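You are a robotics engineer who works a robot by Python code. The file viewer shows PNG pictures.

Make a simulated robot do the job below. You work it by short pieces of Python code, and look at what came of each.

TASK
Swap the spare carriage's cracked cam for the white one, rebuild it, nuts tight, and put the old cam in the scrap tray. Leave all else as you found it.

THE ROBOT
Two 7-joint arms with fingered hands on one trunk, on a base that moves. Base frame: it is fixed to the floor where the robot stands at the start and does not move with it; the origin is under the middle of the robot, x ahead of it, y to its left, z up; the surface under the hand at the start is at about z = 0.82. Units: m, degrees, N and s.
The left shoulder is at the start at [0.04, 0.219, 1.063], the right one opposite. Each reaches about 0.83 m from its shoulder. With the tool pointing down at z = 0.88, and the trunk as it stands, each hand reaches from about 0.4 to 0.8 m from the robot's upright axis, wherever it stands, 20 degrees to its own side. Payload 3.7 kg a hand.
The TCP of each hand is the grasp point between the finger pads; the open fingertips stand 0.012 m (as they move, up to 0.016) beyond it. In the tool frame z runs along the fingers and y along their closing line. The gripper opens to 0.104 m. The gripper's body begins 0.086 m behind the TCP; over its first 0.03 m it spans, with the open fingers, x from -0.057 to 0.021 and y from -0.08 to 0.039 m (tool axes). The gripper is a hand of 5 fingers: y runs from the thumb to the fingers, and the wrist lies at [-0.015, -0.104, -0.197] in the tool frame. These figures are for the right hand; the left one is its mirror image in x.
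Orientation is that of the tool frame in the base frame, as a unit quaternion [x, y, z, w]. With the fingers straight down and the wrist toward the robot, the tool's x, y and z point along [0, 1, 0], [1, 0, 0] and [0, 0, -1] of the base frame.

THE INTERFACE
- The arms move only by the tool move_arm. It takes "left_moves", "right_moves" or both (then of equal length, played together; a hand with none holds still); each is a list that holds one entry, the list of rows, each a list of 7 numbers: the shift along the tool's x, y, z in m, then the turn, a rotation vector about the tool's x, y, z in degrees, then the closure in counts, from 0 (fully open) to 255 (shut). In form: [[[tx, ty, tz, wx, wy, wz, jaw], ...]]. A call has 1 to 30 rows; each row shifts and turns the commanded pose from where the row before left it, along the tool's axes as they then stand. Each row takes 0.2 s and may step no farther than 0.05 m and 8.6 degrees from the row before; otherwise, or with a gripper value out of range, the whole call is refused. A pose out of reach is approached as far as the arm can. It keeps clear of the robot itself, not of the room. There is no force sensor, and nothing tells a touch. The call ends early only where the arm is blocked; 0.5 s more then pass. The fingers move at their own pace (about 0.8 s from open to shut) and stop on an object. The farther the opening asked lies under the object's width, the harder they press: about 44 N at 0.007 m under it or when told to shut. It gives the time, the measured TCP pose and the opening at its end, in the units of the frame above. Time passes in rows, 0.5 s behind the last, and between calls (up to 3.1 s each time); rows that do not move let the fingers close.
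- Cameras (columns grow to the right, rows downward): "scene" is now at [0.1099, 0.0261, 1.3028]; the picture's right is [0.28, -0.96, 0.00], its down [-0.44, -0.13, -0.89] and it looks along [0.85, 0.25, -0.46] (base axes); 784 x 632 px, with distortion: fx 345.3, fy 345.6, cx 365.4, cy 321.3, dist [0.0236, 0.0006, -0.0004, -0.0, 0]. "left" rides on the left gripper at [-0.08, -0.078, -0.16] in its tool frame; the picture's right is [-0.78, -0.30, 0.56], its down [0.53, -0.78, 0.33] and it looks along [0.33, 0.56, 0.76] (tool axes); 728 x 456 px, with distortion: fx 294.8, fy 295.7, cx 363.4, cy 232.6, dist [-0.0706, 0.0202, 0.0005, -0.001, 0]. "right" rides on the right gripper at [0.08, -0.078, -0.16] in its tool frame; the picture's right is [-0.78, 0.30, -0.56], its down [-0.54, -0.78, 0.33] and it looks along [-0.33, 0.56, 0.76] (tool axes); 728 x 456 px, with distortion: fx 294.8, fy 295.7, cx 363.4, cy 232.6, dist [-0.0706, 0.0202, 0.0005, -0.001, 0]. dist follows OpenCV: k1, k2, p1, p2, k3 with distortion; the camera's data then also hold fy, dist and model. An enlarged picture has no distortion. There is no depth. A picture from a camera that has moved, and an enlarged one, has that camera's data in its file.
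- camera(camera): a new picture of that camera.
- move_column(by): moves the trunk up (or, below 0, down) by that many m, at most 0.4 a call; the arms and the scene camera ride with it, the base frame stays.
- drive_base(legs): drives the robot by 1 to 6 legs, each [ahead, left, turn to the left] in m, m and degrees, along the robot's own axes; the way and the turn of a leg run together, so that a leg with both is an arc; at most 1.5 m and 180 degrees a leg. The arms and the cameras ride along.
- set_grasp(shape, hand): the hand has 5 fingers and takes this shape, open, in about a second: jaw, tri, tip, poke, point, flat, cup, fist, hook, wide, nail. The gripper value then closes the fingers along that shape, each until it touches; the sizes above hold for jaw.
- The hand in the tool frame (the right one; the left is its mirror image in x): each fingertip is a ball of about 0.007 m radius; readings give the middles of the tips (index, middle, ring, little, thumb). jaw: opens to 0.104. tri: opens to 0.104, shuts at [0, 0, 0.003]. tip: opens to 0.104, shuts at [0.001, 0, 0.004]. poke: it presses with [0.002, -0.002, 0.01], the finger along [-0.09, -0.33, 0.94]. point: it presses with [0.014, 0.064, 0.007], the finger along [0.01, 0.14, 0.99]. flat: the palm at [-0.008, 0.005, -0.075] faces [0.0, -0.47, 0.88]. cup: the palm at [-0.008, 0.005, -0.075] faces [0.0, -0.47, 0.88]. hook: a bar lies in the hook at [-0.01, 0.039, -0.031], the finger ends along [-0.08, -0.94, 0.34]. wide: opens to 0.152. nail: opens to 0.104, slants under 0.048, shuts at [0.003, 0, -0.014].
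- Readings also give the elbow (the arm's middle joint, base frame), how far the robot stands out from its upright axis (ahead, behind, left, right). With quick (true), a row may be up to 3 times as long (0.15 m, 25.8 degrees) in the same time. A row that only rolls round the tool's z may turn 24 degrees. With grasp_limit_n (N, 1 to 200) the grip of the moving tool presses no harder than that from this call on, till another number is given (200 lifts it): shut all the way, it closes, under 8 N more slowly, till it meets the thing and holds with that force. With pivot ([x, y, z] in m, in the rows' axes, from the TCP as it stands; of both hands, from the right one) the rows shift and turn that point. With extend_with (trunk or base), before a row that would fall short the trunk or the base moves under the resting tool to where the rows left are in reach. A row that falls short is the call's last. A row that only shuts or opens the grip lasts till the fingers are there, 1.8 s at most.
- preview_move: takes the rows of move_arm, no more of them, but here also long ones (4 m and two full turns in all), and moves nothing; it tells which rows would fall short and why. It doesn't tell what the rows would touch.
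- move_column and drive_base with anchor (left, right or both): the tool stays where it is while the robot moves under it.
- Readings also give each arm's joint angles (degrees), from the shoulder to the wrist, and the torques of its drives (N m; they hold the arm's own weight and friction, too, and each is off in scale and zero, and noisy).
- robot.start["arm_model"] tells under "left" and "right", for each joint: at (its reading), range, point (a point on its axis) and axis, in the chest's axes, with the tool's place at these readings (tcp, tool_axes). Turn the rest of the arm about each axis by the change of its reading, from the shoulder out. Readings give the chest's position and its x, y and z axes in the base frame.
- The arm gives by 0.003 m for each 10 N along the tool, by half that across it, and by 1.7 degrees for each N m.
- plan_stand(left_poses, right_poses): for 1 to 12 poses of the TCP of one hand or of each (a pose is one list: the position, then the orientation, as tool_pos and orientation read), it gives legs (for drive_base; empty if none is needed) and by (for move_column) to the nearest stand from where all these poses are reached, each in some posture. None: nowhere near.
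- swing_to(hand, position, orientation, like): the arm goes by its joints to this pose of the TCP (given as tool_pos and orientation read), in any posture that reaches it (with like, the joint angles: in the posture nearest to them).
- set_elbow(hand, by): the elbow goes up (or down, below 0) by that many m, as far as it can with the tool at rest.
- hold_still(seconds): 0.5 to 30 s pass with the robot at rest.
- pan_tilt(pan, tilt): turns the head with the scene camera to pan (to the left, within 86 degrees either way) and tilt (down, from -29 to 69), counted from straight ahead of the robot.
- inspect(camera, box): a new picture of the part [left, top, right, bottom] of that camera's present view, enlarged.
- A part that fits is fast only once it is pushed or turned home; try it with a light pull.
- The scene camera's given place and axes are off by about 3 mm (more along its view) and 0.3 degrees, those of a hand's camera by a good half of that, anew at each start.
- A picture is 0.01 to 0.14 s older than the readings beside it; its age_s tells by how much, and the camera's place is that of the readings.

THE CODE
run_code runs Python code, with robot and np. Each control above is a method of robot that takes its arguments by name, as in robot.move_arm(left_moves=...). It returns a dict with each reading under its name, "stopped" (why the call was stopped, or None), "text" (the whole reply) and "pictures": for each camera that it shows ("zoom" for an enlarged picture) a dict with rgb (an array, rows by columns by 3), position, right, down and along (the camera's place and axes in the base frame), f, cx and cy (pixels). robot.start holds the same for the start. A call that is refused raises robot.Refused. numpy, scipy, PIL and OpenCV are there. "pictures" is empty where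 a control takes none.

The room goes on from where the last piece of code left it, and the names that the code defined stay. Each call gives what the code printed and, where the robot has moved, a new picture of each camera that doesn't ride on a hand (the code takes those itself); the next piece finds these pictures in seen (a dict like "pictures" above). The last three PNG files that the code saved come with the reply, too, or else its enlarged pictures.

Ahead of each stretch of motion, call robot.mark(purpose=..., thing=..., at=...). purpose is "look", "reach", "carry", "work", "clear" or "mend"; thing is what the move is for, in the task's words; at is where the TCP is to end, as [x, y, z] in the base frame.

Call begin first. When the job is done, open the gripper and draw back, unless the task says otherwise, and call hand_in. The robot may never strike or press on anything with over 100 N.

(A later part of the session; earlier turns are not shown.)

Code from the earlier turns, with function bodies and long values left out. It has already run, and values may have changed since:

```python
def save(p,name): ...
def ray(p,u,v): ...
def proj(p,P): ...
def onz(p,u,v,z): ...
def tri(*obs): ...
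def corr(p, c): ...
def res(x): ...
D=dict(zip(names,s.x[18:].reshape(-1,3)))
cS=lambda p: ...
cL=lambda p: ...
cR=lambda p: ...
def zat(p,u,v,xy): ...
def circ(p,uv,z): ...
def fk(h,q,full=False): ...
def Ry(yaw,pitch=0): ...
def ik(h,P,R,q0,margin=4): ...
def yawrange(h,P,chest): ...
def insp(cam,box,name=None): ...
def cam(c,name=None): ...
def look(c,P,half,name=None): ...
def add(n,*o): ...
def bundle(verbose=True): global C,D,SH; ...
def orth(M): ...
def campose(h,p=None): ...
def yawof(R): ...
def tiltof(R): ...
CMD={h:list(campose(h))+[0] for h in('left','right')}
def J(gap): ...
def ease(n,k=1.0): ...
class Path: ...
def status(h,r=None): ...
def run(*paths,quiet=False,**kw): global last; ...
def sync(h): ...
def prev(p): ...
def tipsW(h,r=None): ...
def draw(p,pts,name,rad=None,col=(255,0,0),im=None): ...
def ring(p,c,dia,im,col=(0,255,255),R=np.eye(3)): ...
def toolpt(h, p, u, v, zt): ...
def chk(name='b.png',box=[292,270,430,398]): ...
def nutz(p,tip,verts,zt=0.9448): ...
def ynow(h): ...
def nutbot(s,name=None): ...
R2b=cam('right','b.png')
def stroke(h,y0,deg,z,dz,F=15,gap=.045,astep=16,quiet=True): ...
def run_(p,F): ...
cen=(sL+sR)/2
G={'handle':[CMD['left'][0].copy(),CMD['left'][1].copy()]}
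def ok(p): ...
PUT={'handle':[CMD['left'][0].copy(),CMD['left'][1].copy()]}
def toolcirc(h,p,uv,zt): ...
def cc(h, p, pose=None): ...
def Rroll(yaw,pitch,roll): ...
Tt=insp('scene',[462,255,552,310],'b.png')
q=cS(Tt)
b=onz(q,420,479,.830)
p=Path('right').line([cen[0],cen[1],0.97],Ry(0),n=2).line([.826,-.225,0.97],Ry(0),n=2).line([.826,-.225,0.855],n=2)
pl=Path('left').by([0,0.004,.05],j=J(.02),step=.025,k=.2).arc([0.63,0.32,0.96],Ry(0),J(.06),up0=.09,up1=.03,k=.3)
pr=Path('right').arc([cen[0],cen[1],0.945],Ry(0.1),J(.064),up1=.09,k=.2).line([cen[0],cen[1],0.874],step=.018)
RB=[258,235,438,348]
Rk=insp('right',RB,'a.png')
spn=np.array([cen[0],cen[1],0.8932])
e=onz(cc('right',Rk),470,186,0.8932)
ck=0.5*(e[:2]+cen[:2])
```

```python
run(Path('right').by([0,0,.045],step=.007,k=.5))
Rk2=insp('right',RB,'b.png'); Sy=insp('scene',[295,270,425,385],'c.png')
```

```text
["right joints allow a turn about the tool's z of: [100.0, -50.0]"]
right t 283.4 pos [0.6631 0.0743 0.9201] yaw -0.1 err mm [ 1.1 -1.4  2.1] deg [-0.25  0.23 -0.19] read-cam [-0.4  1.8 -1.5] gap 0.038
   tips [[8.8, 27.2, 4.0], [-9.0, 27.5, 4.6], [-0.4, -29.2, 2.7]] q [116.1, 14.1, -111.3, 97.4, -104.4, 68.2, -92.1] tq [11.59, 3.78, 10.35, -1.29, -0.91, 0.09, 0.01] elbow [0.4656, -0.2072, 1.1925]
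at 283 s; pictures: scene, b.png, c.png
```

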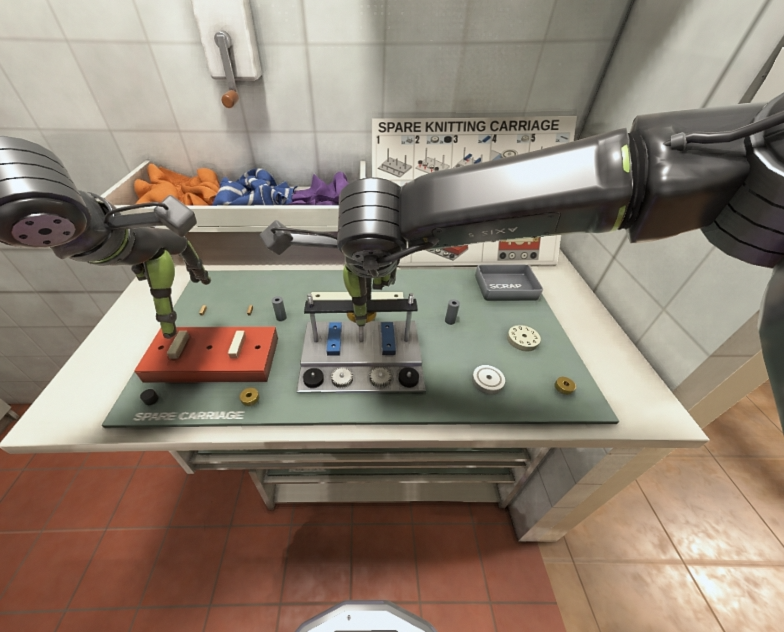

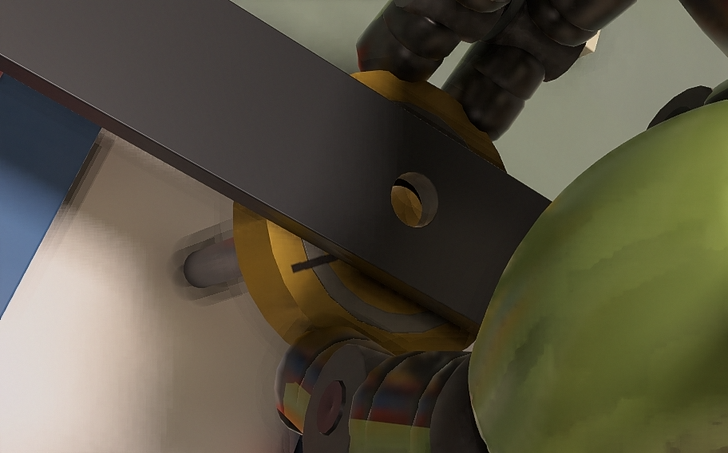

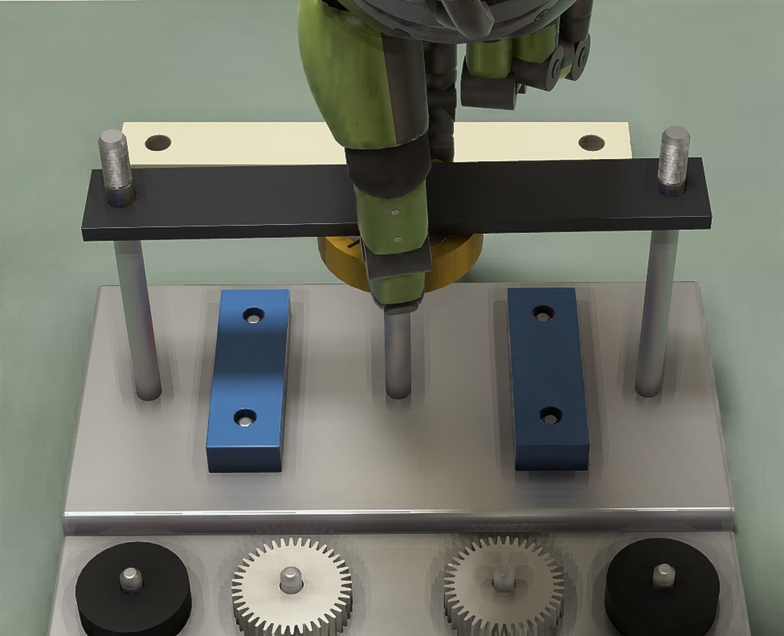

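```python
run(Path('right').by([0,0,.05],step=.007,k=.6))
Rk3=insp('right',RB,'b.png'); Sy=insp('scene',[285,240,435,370],'c.png')
```

```text
["right joints allow a turn about the tool's z of: [90.0, -50.0]"]
right t 285.9 pos [0.6626 0.0752 0.9691] yaw -0.1 err mm [ 0.5 -0.5  1.1] deg [-0.21  0.27 -0.18] read-cam [-0.4  1.7  0.6] gap 0.0386
   tips [[8.6, 26.1, 4.1], [-8.5, 26.5, 4.5], [-1.5, -29.2, 3.6]] q [120.6, 14.5, -108.4, 94.8, -98.1, 70.9, -97.5] tq [11.32, 2.82, 9.81, -1.43, -0.94, -0.06, -0.04] elbow [0.4504, -0.2105, 1.2161]
at 286 s; pictures: scene, b.png, c.png
```

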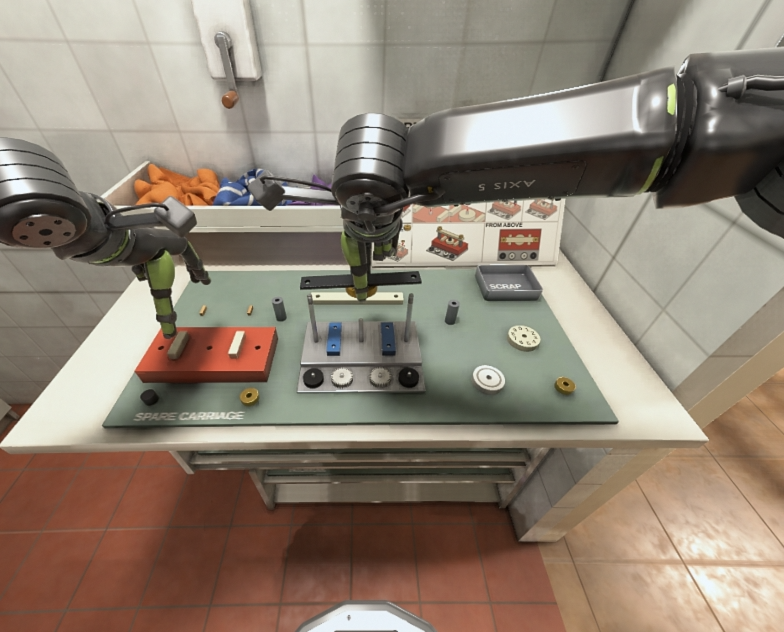

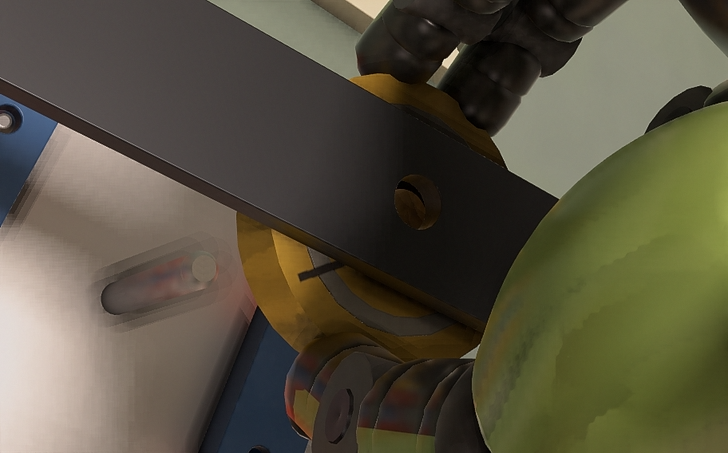

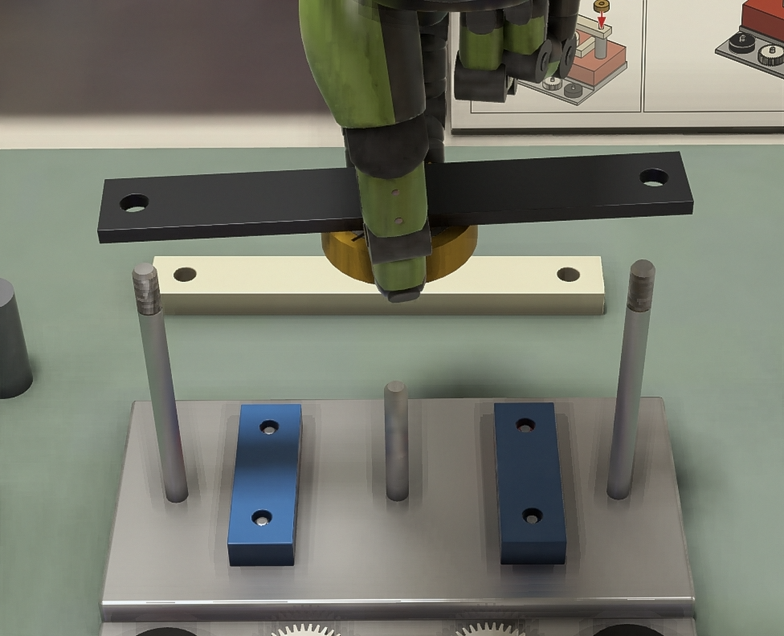

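```python
tray=np.array([0.8255,-0.226])
p=Path('right'); P0=p.end[0]; P3=np.array([*tray,0.875]); A=P0+[.07,-.05,.004]; B=P3+[0,0,.10]
p._go(lambda x:(1-x)**3*P0+3*(1-x)**2*x*A+3*(1-x)*x*x*B+x**3*P3,None,None,.035,8,1.0)
print(len(p.p),[np.round(x[0],3).tolist() for x in p.p[::3]])
run(ok(p))
Rk4=insp('right',[200,150,480,380],'b.png'); Sy=look('scene',[*tray,.865],60,'c.png')
```

```text
19 [[0.662, 0.076, 0.968], [0.681, 0.058, 0.969], [0.721, 0.001, 0.969], [0.765, -0.084, 0.962], [0.803, -0.169, 0.941], [0.823, -0.22, 0.9], [0.826, -0.226, 0.875]]
["right joints allow a turn about the tool's z of: [80.0, -10.0]"]
right t 290.4 pos [ 0.8251 -0.227   0.8756] yaw -0.0 err mm [-0.4 -1.   0.6] deg [-0.25  0.01 -0.12] read-cam [-0.1 -0.3 -0.6] gap 0.0393
   tips [[8.6, 26.1, 4.1], [-9.0, 27.8, 4.1], [-1.5, -29.2, 3.6]] q [100.7, 37.9, -109.6, 61.5, -93.4, 48.9, -151.4] tq [13.27, 0.61, 9.53, -0.78, -0.32, -0.74, 0.08] elbow [0.4415, -0.3311, 1.1069]
at 290 s; pictures: scene, b.png, c.png
```

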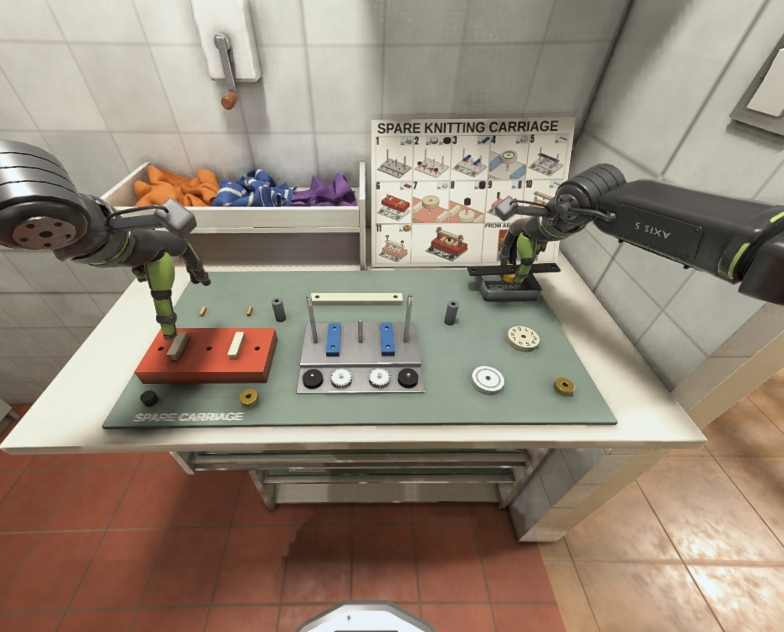

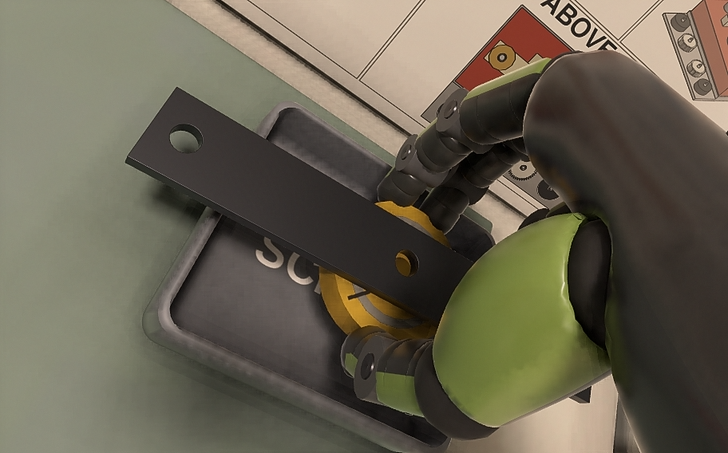

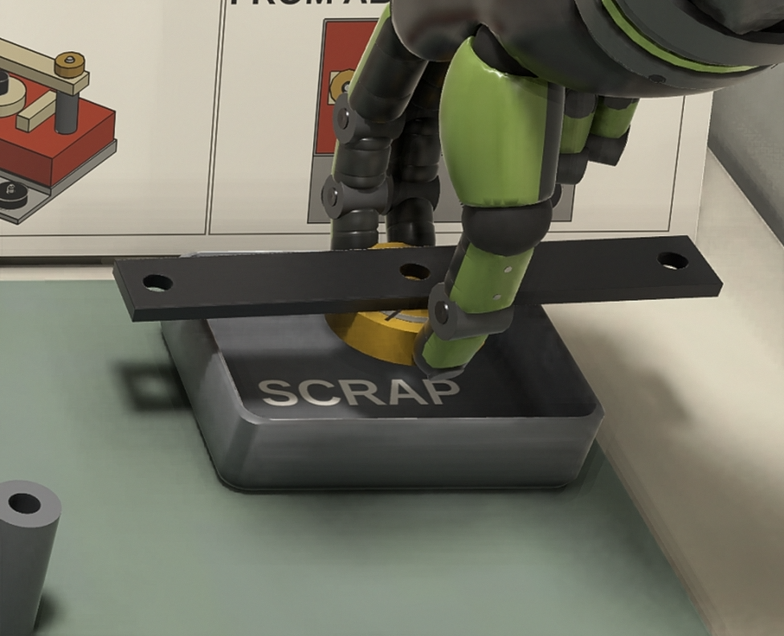

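```python
run(Path('right').line([0.8265,-0.226,0.8582],step=.005).wait(1))
Rk5=insp('right',[200,150,480,380],'a.png')
run(Path('right').grip(J(.051)).wait(1))
Rk6=insp('right',[200,150,480,380],'b.png'); Sy=look('scene',[*tray,.865],60,'c.png')
```

```text
["right joints allow a turn about the tool's z of: [80.0, -10.0]"]
right t 291.7 pos [ 0.8258 -0.2273  0.859 ] yaw -0.1 err mm [-0.7 -1.3  0.8] deg [-0.24 -0.07 -0.19] read-cam [ 0.1  0.2 -1.2] gap 0.0399
   tips [[8.6, 26.1, 4.1], [-8.5, 25.7, 3.1], [-0.4, -29.9, 3.2]] q [99.1, 37.6, -109.9, 61.3, -94.3, 47.3, -150.7] tq [13.3, 0.69, 9.48, -0.24, -0.37, -0.77, 0.0] elbow [0.4422, -0.3268, 1.1005]
["right joints allow a turn about the tool's z of: [80.0, -10.0]"]
right t 293.2 pos [ 0.8255 -0.2274  0.8588] yaw -0.0 err mm [-1.  -1.4  0.6] deg [-0.27 -0.15 -0.12] read-cam [-1.   0.7 -0.4] gap 0.0491
   tips [[8.9, 31.0, 4.3], [-9.3, 31.4, 3.1], [-0.2, -33.5, 2.6]] q [99.1, 37.6, -109.9, 61.3, -94.3, 47.2, -150.7] tq [11.8, 0.64, 8.25, -0.22, -0.29, -0.65, -0.02] elbow [0.4422, -0.3268, 1.1005]
at 293 s; pictures: scene, a.png, b.png, c.png
```

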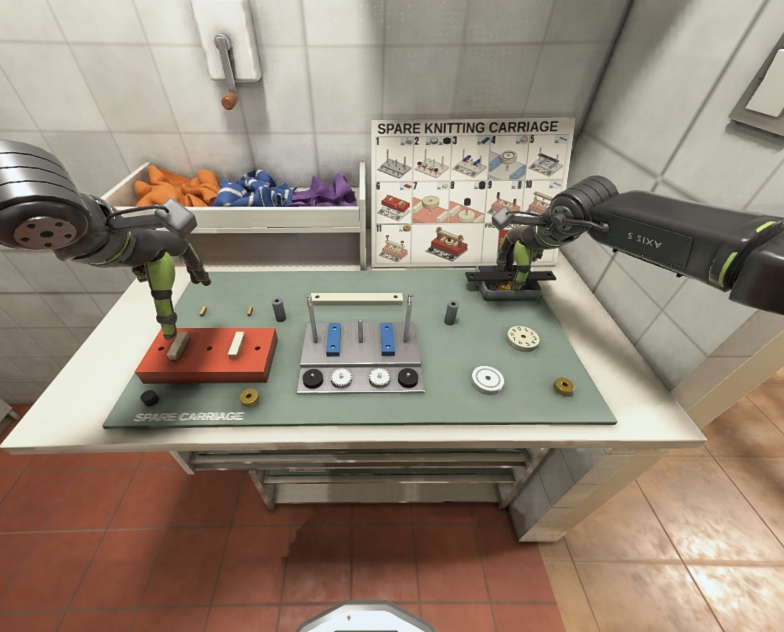

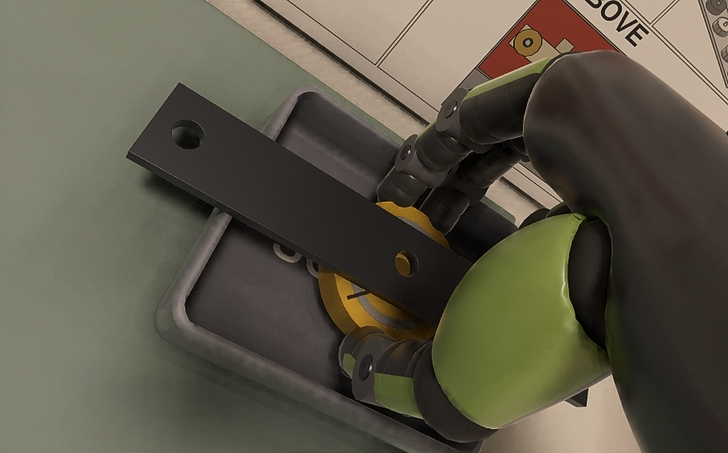

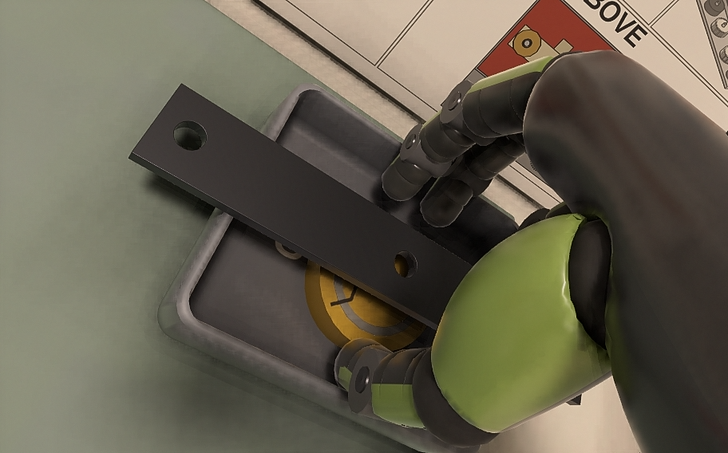

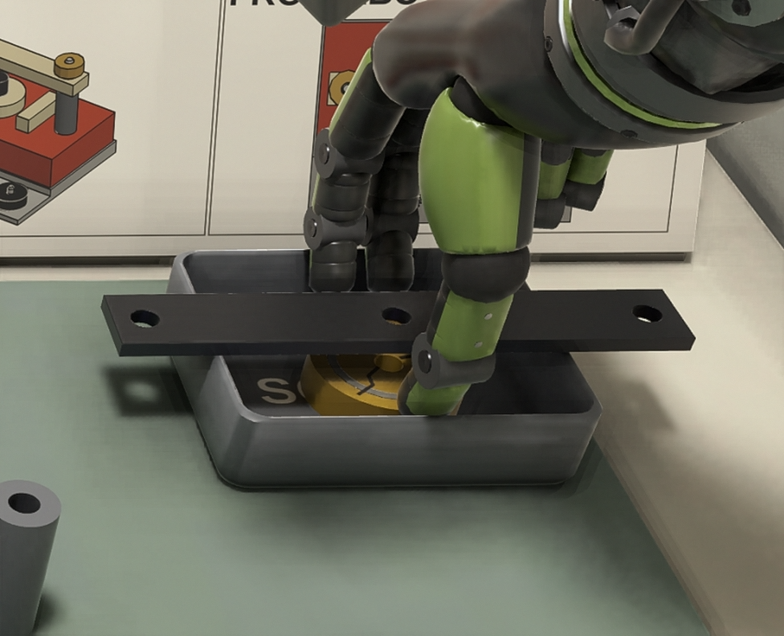

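```python
PUT['strip']=[CMD['right'][0].copy(),CMD['right'][1].copy()]
Sstr=Sy
wc=D['cam'].copy()
robot.mark(purpose='reach',thing='white cam',at=[float(wc[0]),float(wc[1]),0.842])
p=Path('right').by([0,0,.02],step=.015,k=0).arc([wc[0],wc[1],0.866],Ry(0),J(.064),up0=.06,up1=.07,k=.4)
run(ok(p))
Rw=insp('right',RB,'a.png')
```

```text
["right joints allow a turn about the tool's z of: [300.0, -40.0]"]
right t 296.0 pos [ 0.5832 -0.1259  0.8661] yaw -0.1 err mm [-0.3 -1.   0.1] deg [-0.24 -0.1  -0.07] read-cam [-0.6  0.8 -1.6] gap 0.0626
   tips [[8.9, 39.1, 4.2], [-9.5, 38.8, 4.1], [0.8, -40.7, 2.9]] q [114.2, 55.5, -117.5, 129.8, -122.2, 67.2, -97.2] tq [8.12, -0.32, 9.27, -0.14, -0.67, -0.06, -0.02] elbow [0.362, -0.3998, 1.1342]
at 296 s; pictures: scene, a.png
```

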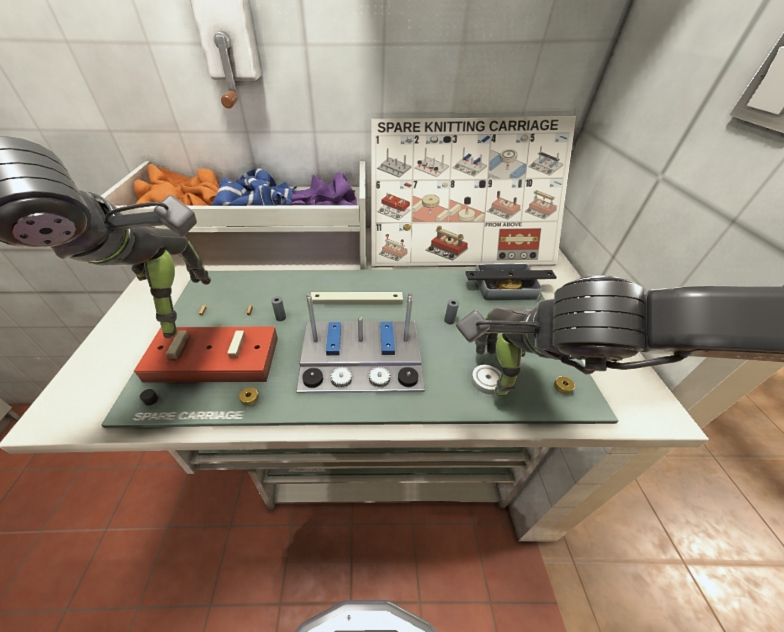

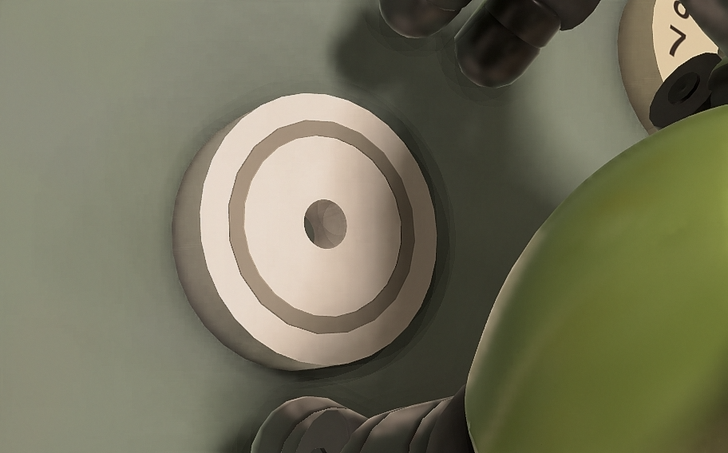

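```python
e=onz(cc('right',Rw),325.5,224,0.8419); print((e-wc)*1000)
run(Path('right').line([e[0],e[1],0.8422],step=.008).wait(1).grip(255),grasp_limit_n=10)
Rw0=insp('right',RB,'a.png')
robot.mark(purpose='carry',thing='white cam',at=[float(cen[0]),float(cen[1]),0.853])
p=Path('right').by([0,0,.012],step=.008,k=0).arc([ck[0],ck[1],0.925],Ry(0),up0=.16,up1=.10,k=.4).line([ck[0],ck[1],0.912],n=2)
print([np.round(x[0],3).tolist() for x in p.p])
run(ok(p))
Rw1=insp('right',RB,'b.png'); Sy=look('scene',[cen[0],cen[1],.89],40,'c.png')
```

```text
[0.1574 0.9424 0.0443]
["right joints allow a turn about the tool's z of: [300.0, -40.0]"]
right t 298.8 pos [ 0.5824 -0.1248  0.8439] yaw -0.0 err mm [-1.2 -0.9  1.7] deg [-0.32 -0.03 -0.04] read-cam [-0.8  2.4  0. ] gap 0.0405
   tips [[9.2, 27.2, 3.5], [-8.4, 27.7, 4.4], [0.0, -29.1, 2.4]] q [111.8, 54.5, -119.8, 129.7, -126.6, 65.6, -94.3] tq [7.9, 0.12, 8.71, 0.69, -0.75, -0.04, 0.07] elbow [0.3704, -0.3954, 1.1273]
[[0.584, -0.124, 0.842], [0.584, -0.124, 0.848], [0.584, -0.124, 0.854], [0.584, -0.123, 0.875], [0.586, -0.118, 0.9], [0.591, -0.106, 0.927], [0.598, -0.087, 0.953], [0.609, -0.059, 0.974], [0.622, -0.027, 0.986], [0.635, 0.006, 0.989], [0.647, 0.036, 0.983], [0.656, 0.06, 0.967], [0.661, 0.073, 0.945], [0.662, 0.076, 0.925], [0.662, 0.076, 0.919], [0.662, 0.076, 0.912]]
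["right joints allow a turn about the tool's z of: [100.0, -50.0]"]
right t 302.8 pos [0.6634 0.0747 0.9117] yaw 0.1 err mm [ 1.3 -1.  -0.3] deg [-0.28 -0.07  0.06] read-cam [-1.2  1.2 -0.8] gap 0.0405
   tips [[8.3, 26.9, 4.1], [-8.4, 27.7, 4.4], [0.0, -29.1, 2.4]] q [113.6, 14.7, -109.8, 97.7, -107.1, 69.5, -91.7] tq [10.49, 3.05, 8.94, -0.75, -0.75, -0.07, -0.06] elbow [0.4699, -0.21, 1.1814]
at 303 s; pictures: scene, a.png, b.png, c.png
```

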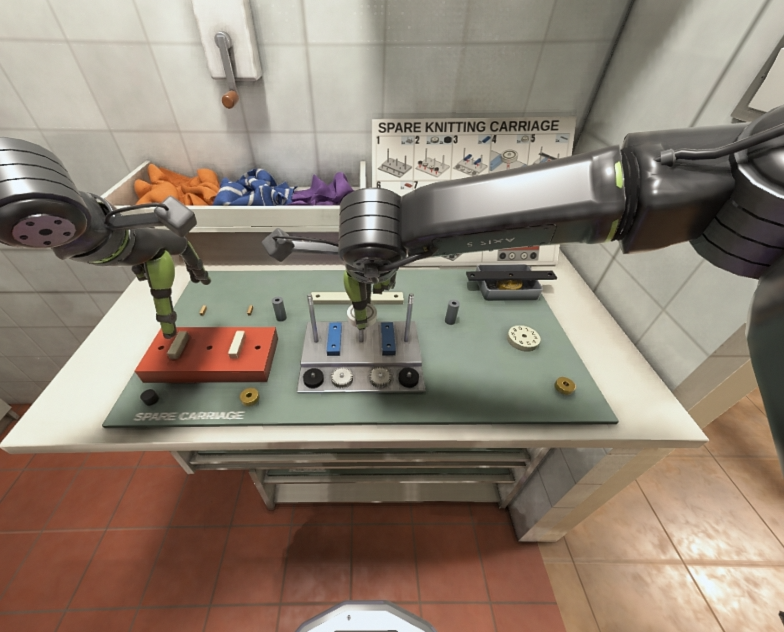

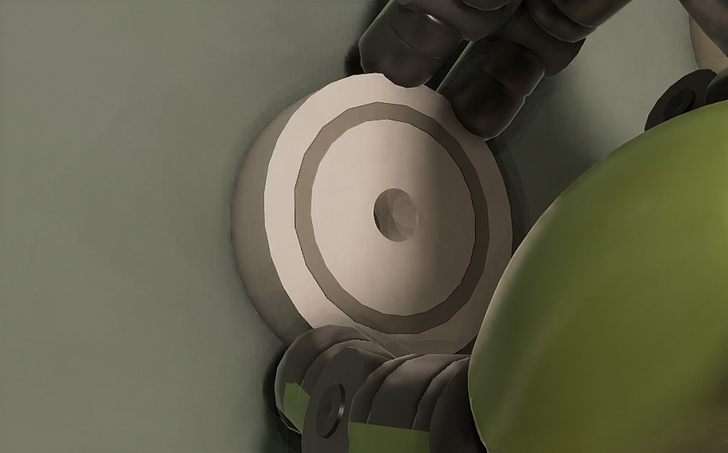

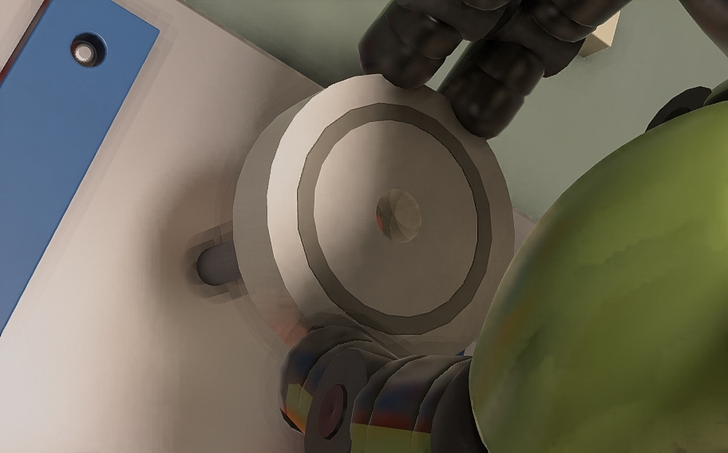

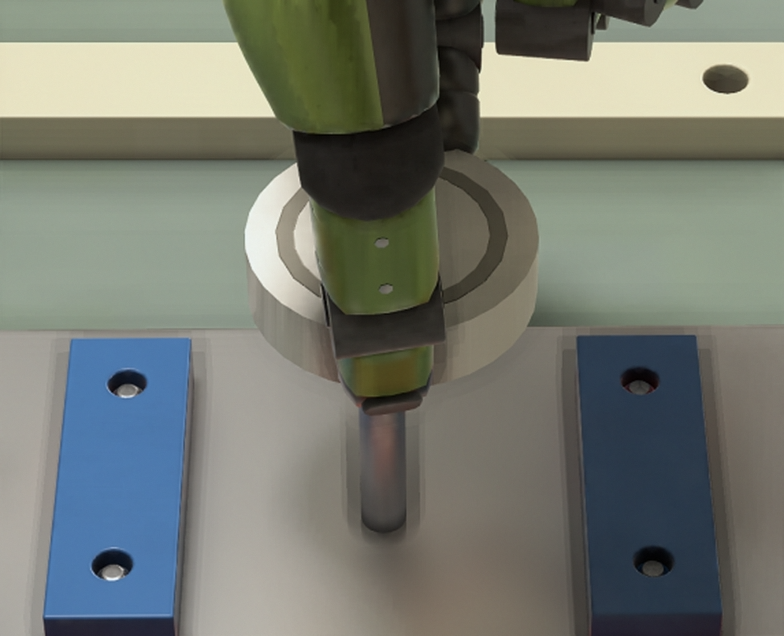

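```python
qr=cc('right',Rw1); qs=cS(Sy)
Xc,e1=tri((qr,399,216),(qs,392,237)); Xs,e2=tri((qr,213,264),(qs,384,516.5)); Xb,e3=tri((qr,159,31),(qs,190,338))
print(Xc,e1,Xs,e2,Xb,e3,(Xc-Xs)*1000)
for z in (.9105,.9115,.9125): print(z,onz(qr,399,216,z),circ(qs,[(245,237),(262,190),(300,161),(480,161),(520,192),(539,237),(520,283),(470,316),(290,303)],z))
print(onz(qr,213,264,.8407),onz(qs,384,516.5,.8407),onz(qr,159,31,.852),onz(qs,190,338,.852))
```

```text
[0.661  0.0739 0.9092] [0.2, 0.2] [0.6625 0.0763 0.8407] [0.8, 0.8] [0.696  0.1117 0.8528] [0.7, 0.7] [-1.5769 -2.4503 68.5373]
0.9105 [0.6602 0.0746 0.9105] (array([0.6607, 0.0738]), np.float64(0.04721278168266871))
0.9115 [0.6598 0.0752 0.9115] (array([0.6596, 0.0738]), np.float64(0.047084546342807176))
0.9125 [0.6593 0.0757 0.9125] (array([0.6585, 0.0738]), np.float64(0.04695631100294873))
[0.6621 0.077  0.8407] [0.6632 0.0757 0.8407] [0.696  0.1121 0.852 ] [0.6974 0.1112 0.852 ]
at 303 s; pictures: none, as the robot has not moved
```

```python
ck2=ck+[.0019,.0021]
run(Path('right').line([*ck2,0.910],n=2,k=0).line([*ck2,0.894],step=.004,k=0))
Rw2=insp('right',RB,'b.png'); Sy=look('scene',[cen[0],cen[1],.89],40,'c.png')
```

```text
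["right joints allow a turn about the tool's z of: [110.0, -50.0]"]
right t 304.5 pos [0.6644 0.0777 0.8942] yaw 0.1 err mm [ 0.4 -0.1  0.2] deg [-0.29  0.09  0.13] read-cam [-0.9  0.  -0.3] gap 0.0405
   tips [[8.3, 26.9, 4.1], [-8.4, 27.7, 4.4], [0.0, -29.1, 2.4]] q [111.9, 13.9, -110.9, 97.6, -109.1, 68.6, -90.2] tq [11.13, 2.99, 9.4, -0.75, -0.82, 0.07, 0.1] elbow [0.4723, -0.2109, 1.1721]
at 304 s; pictures: scene, b.png, c.png
```

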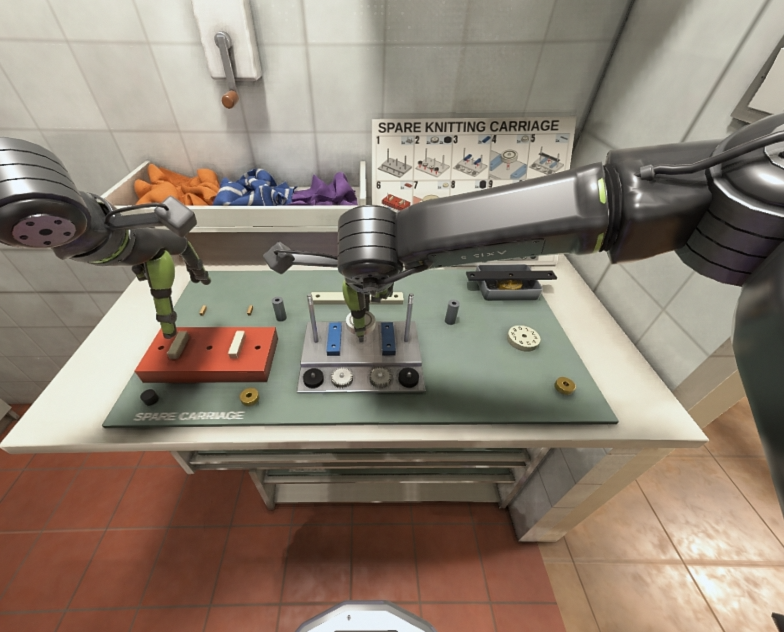

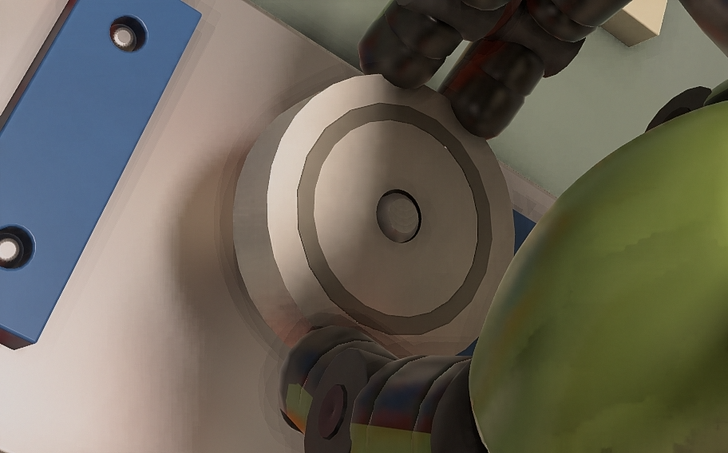

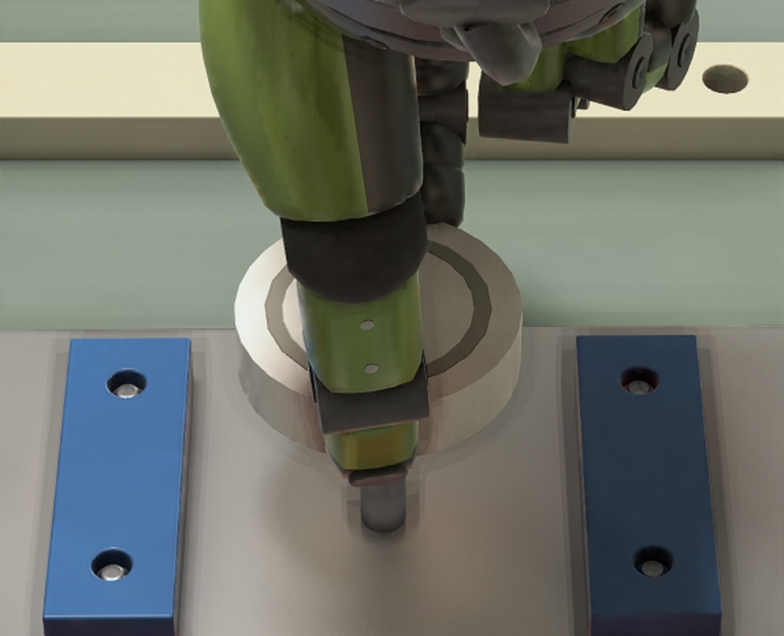

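```python
run(Path('right').line([ck2[0]-.0002,ck2[1]-.0004,0.8525],step=.009,k=.4))
run(Path('right').grip(J(.062)),quiet=True)
Rw3=insp('right',RB,'b.png')
# the strip on the tray, from the scene camera
Sst=look('scene',[*tray,.86],55,'c.png')
```

```text
["right joints allow a turn about the tool's z of: [110.0, -50.0]"]
right t 306.0 pos [0.6633 0.0772 0.8557] yaw -0.1 err mm [-0.5 -0.2  3.2] deg [-0.2  -0.06 -0.07] read-cam [ 0.8  0.  -0.1] gap 0.0408
   tips [[8.3, 26.9, 4.1], [-8.4, 27.7, 4.4], [0.0, -29.1, 2.4]] q [107.9, 13.4, -113.4, 98.0, -114.4, 66.7, -86.5] tq [9.87, 2.63, 7.31, -1.18, -0.27, 0.18, 0.0] elbow [0.4832, -0.208, 1.1494]
["right joints allow a turn about the tool's z of: [110.0, -50.0]"]
at 308 s; pictures: scene, b.png, c.png
```

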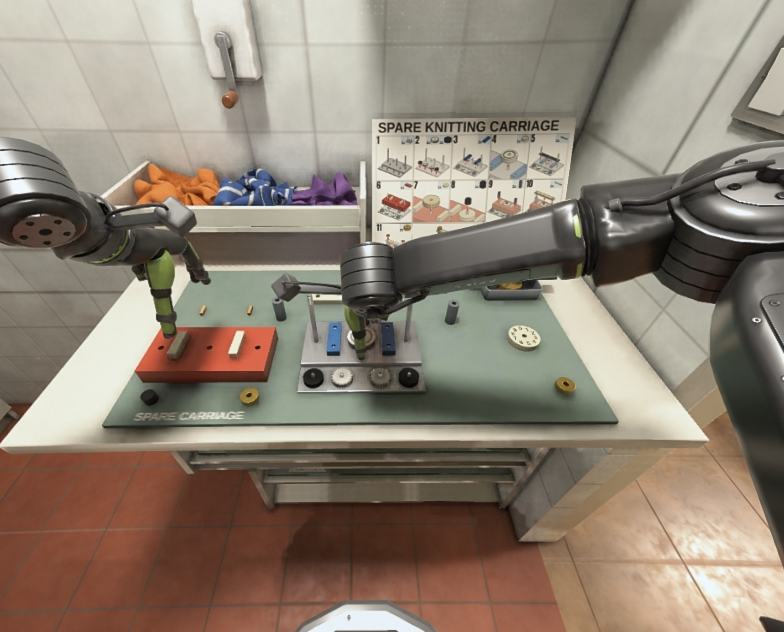

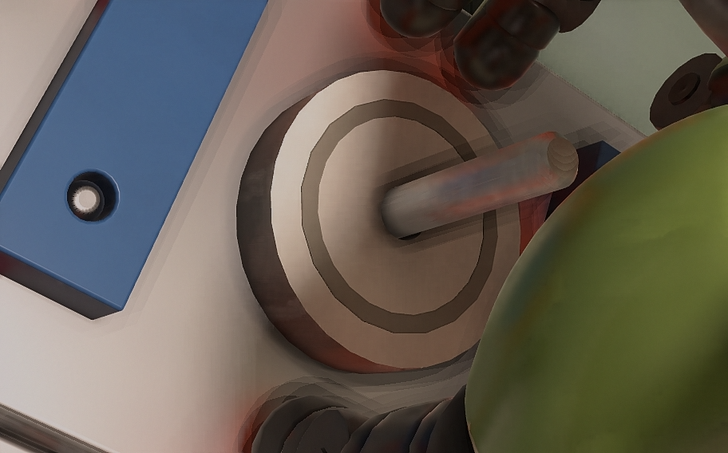

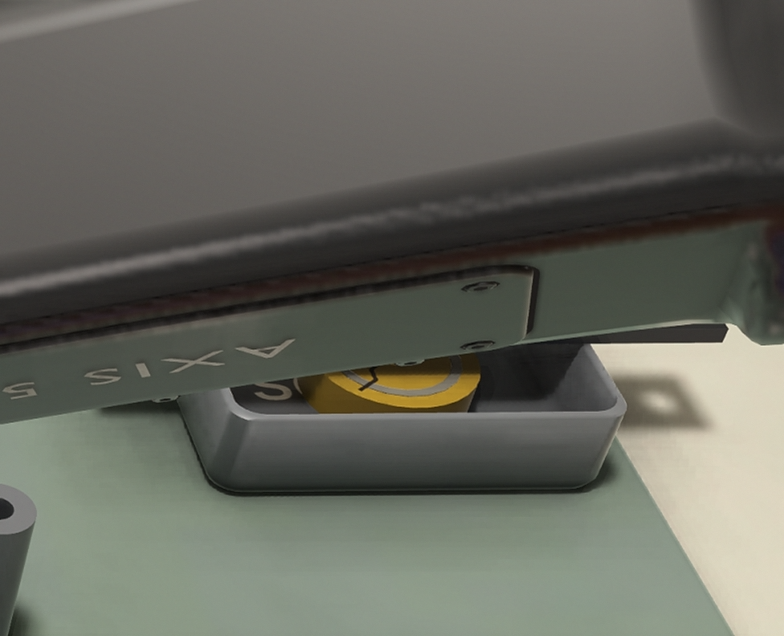

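```python
qr=cc('right',Rk6,PUT['strip']); qs=cS(Sstr)
print(tri((qr,190,136),(qs,145,318)),tri((qr,406,265),(qs,396,315)),tri((qr,181,84),(qs,103,295)),tri((qr,129,157),(qs,121,343)))
for z in (.860,.861,.862):
    a,b,c=[onz(qs,*uv,z) for uv in [(145,318),(396,315),(648,313)]]; d,e=onz(qr,190,136,z),onz(qr,406,265,z)
    print(z,a,b,c,np.linalg.norm(a-c),np.degrees(np.arctan2(c[0]-a[0],a[1]-c[1])),'|',d,e,np.linalg.norm(d-e),np.degrees(np.arctan2(e[0]-d[0],d[1]-e[1])))
P=onz(qs,121,343,.861); print('thick',zat(qs,119,357,P[:2]))
```

```text
(array([ 0.8236, -0.1486,  0.8642]), [0.5, 0.5]) (array([ 0.8247, -0.2264,  0.8638]), [0.7, 0.7]) (array([ 0.8364, -0.1386,  0.8638]), [0.4, 0.4]) (array([ 0.8096, -0.1386,  0.8647]), [0.1, 0.1])
0.86 [ 0.829  -0.1512  0.86  ] [ 0.8302 -0.2299  0.86  ] [ 0.8308 -0.309   0.86  ] 0.15777505025625235 0.6588644542057331 | [ 0.826  -0.1482  0.86  ] [ 0.8266 -0.2275  0.86  ] 0.07931006729826595 0.44983253387415373
0.861 [ 0.8276 -0.1507  0.861 ] [ 0.8288 -0.2292  0.861 ] [ 0.8294 -0.3081  0.861 ] 0.15739990556099936 0.6588644542057422 | [ 0.8255 -0.1482  0.861 ] [ 0.8261 -0.227   0.861 ] 0.0788031246008991 0.44983253387422184
0.862 [ 0.8263 -0.1502  0.862 ] [ 0.8274 -0.2285  0.862 ] [ 0.8281 -0.3072  0.862 ] 0.15702476086574643 0.6588644542057511 | [ 0.825  -0.1482  0.862 ] [ 0.8256 -0.2265  0.862 ] 0.07829618190353227 0.4498325338741282
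thick [ 0.8146 -0.1408  0.8558]
at 308 s; pictures: none, as the robot has not moved
```

```python
stp=np.array([0.8253,-0.2263]); Rst=Ry(0.5,1.5)
robot.mark(purpose='reach',thing='black strip',at=[0.8253,-0.2263,0.863])
p=Path('right').by([0,0,.055],step=.025,k=.2).arc([*stp,0.882],Rst,J(.038),up0=.12,up1=.10,k=.3)
print([np.round(x[0],3).tolist() for x in p.p])
run(ok(p))
Rs1=insp('right',[200,150,480,380],'a.png'); Ss1=look('scene',[*tray,.865],60,'c.png')
```

```text
[[0.664, 0.077, 0.852], [0.664, 0.077, 0.87], [0.664, 0.077, 0.89], [0.664, 0.077, 0.908], [0.666, 0.073, 0.931], [0.674, 0.057, 0.952], [0.687, 0.033, 0.967], [0.703, 0.005, 0.975], [0.719, -0.027, 0.979], [0.737, -0.06, 0.979], [0.754, -0.092, 0.975], [0.771, -0.125, 0.967], [0.787, -0.155, 0.957], [0.802, -0.182, 0.943], [0.814, -0.205, 0.926], [0.822, -0.221, 0.905], [0.825, -0.226, 0.882]]
["right joints allow a turn about the tool's z of: [80.0, -10.0]"]
right t 311.8 pos [ 0.8244 -0.2256  0.8801] yaw 0.3 err mm [-0.9  0.7 -1.9] deg [-0.18  0.16 -0.2 ] read-cam [ 0.3  0.3 -0.9] gap 0.0382
   tips [[7.9, 25.9, 3.5], [-9.2, 26.4, 4.5], [0.7, -27.1, 2.3]] q [101.1, 38.9, -108.7, 63.6, -95.4, 48.7, -150.0] tq [12.5, 0.68, 8.91, -0.81, -0.34, -0.52, 0.07] elbow [0.4394, -0.3366, 1.1036]
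at 312 s; pictures: scene, a.png, c.png
```

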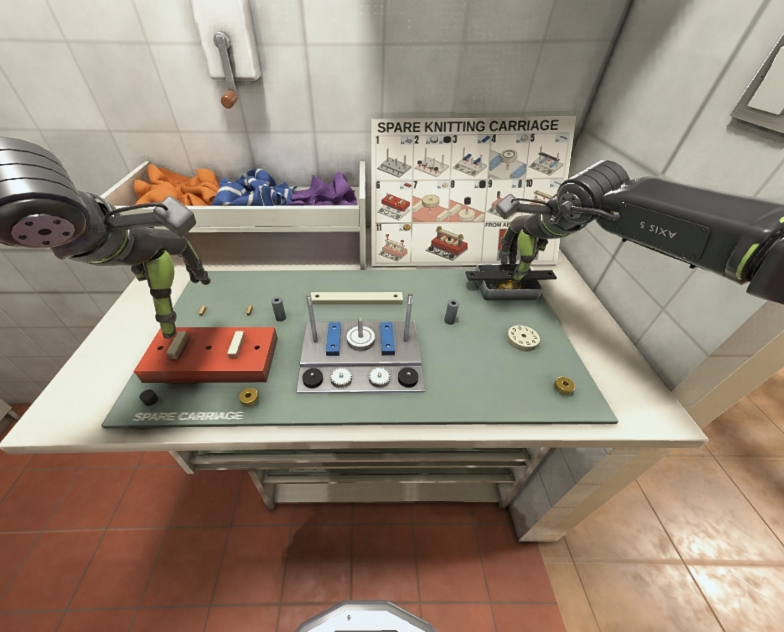

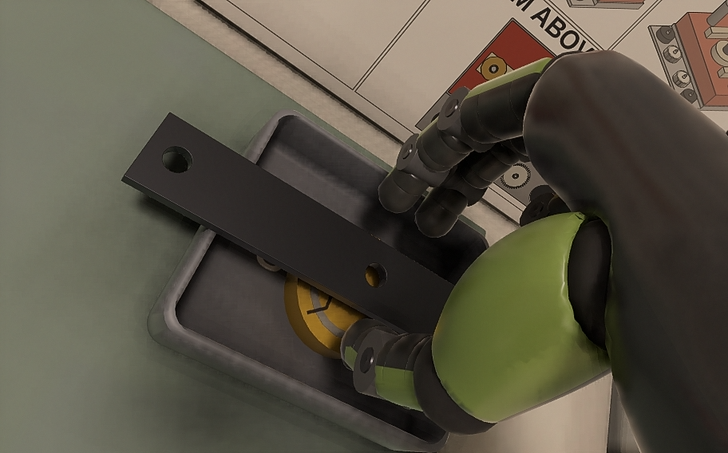

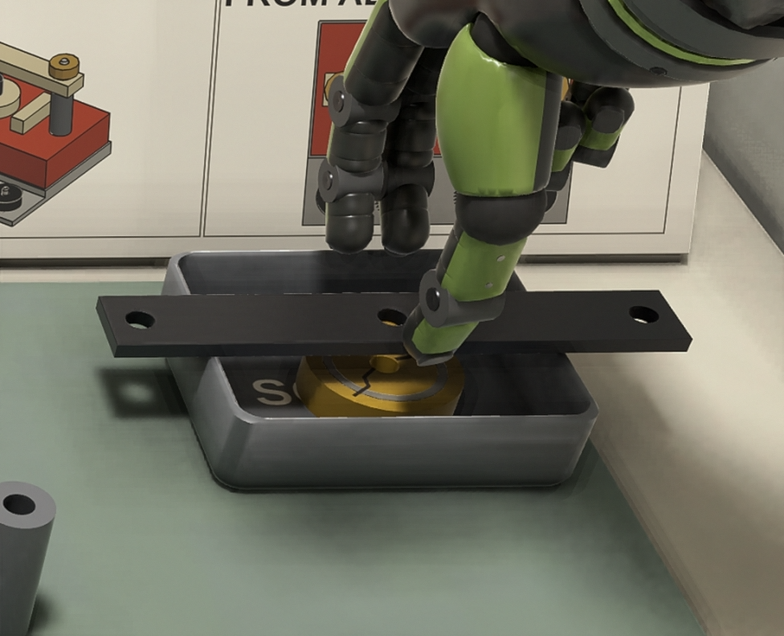

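```python
Rs2=insp('right',[225,195,375,320],'a.png'); Ss2=look('scene',[*stp,.87],32)
P,R=CMD['right'][:2]; T=(P+np.array([[.0087,.0262,.004],[-.0088,.0262,.0042],[0,-.0271,.0028]])@R.T)
draw(cS(Ss2),T,'b.png',.007); draw(cc('right',Rs2),T,'c.png',.007);
```

```text
at 312 s; pictures: a.png, b.png, c.png
```

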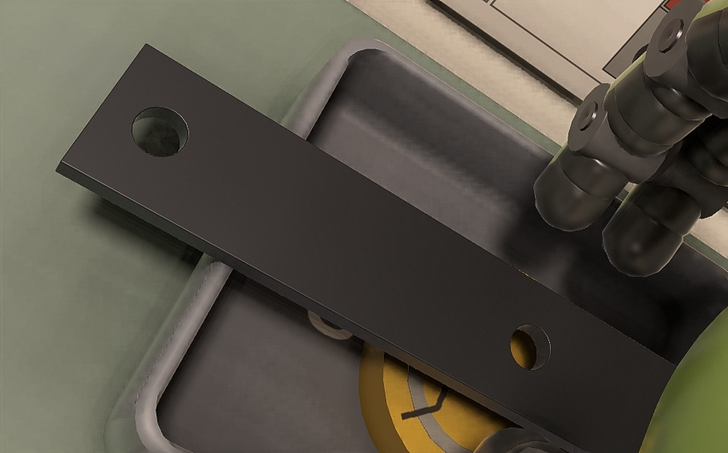

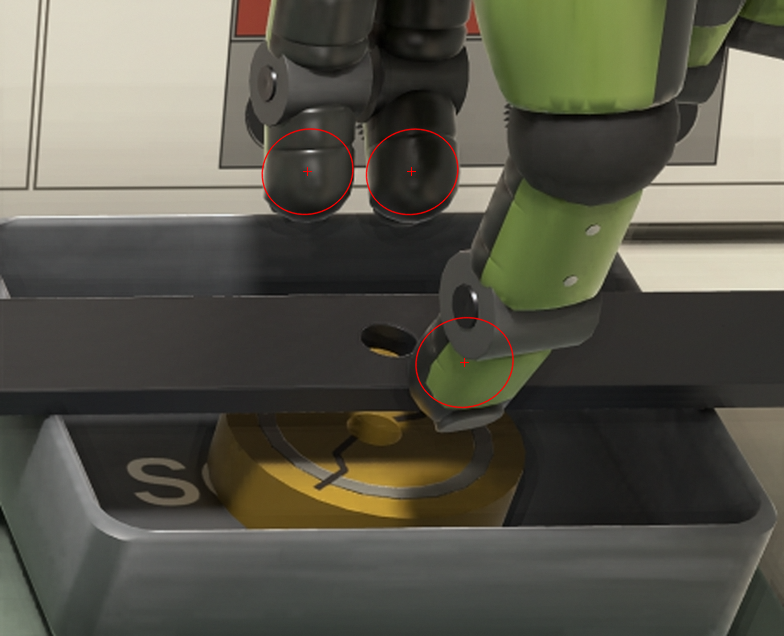

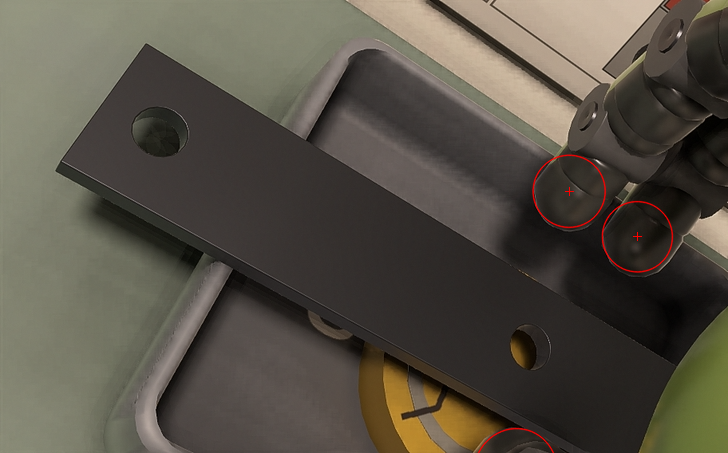

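```python
qr=cc('right',Rs2)
for z in (.861,.862,.863,.864,.865):
    d,e=onz(qr,160,132,z),onz(qr,530.5,347.5,z); f,g=onz(qr,147,44,z),onz(qr,62,161,z); h=onz(qr,660,354,z)
    print(z,d,e,'%.2f'%(1000*np.linalg.norm(d-e)),'yaw %.2f %.2f'%(np.degrees(np.arctan2(e[0]-d[0],d[1]-e[1])),np.degrees(np.arctan2(h[0]-f[0],f[1]-h[1]))),'w %.2f'%(1000*np.linalg.norm(f-g)))
print(tri((qr,530.5,347.5),(cS(Ss2),388.5,340)))
```

```text
0.861 [ 0.8266 -0.1495  0.861 ] [ 0.8274 -0.2294  0.861 ] 79.83 yaw 0.61 0.88 w 26.25
0.862 [ 0.8261 -0.1495  0.862 ] [ 0.8269 -0.2289  0.862 ] 79.38 yaw 0.61 0.88 w 26.10
0.863 [ 0.8256 -0.1495  0.863 ] [ 0.8265 -0.2284  0.863 ] 78.93 yaw 0.61 0.88 w 25.95
0.864 [ 0.8252 -0.1495  0.864 ] [ 0.826 -0.228  0.864] 78.48 yaw 0.61 0.88 w 25.80
0.865 [ 0.8247 -0.1495  0.865 ] [ 0.8255 -0.2275  0.865 ] 78.03 yaw 0.61 0.88 w 25.66
(array([ 0.8269, -0.2285,  0.8621]), [0.3, 0.3])
at 312 s; pictures: none, as the robot has not moved
```

```python
run(Path('right').line([0.8260,-0.2279,0.8637],Ry(0.7,1.7),step=.007).wait(1).grip(255),grasp_limit_n=18)
Rs3=insp('right',[200,150,480,380],'a.png')
robot.mark(purpose='carry',thing='black strip',at=[float(cen[0]),float(cen[1]),0.864])
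run(Path('right').by([0,0,.012],step=.004,k=.5))
Rs4=insp('right',[200,150,480,380],'b.png'); Ss4=look('scene',[*tray,.865],60,'c.png')
```

```text
["right joints allow a turn about the tool's z of: [80.0, -10.0]"]
right t 314.7 pos [ 0.8252 -0.2281  0.8645] yaw 0.5 err mm [-0.8 -0.2  0.8] deg [-0.23  0.21 -0.17] read-cam [-0.5 -0.2 -1.6] gap 0.0217
   tips [[8.3, 16.9, 3.3], [-7.5, 16.9, 2.5], [0.5, -18.3, 2.8]] q [99.3, 39.2, -108.9, 63.5, -96.2, 46.7, -150.0] tq [13.51, 0.71, 10.06, 0.23, -0.31, -0.78, 0.0] elbow [0.4377, -0.3337, 1.095]
["right joints allow a turn about the tool's z of: [80.0, -10.0]"]
right t 315.8 pos [ 0.8263 -0.2287  0.8769] yaw 0.5 err mm [ 0.3 -0.8  1.2] deg [-0.2   0.14 -0.18] read-cam [-2.   1.3 -0.8] gap 0.0204
   tips [[8.3, 16.9, 3.3], [-9.3, 17.4, 4.0], [0.5, -18.3, 2.8]] q [100.3, 39.2, -108.3, 63.3, -95.6, 48.0, -150.7] tq [13.74, 0.86, 9.26, -0.49, -0.22, -0.75, 0.03] elbow [0.4354, -0.3344, 1.1034]
at 316 s; pictures: scene, a.png, b.png, c.png
```

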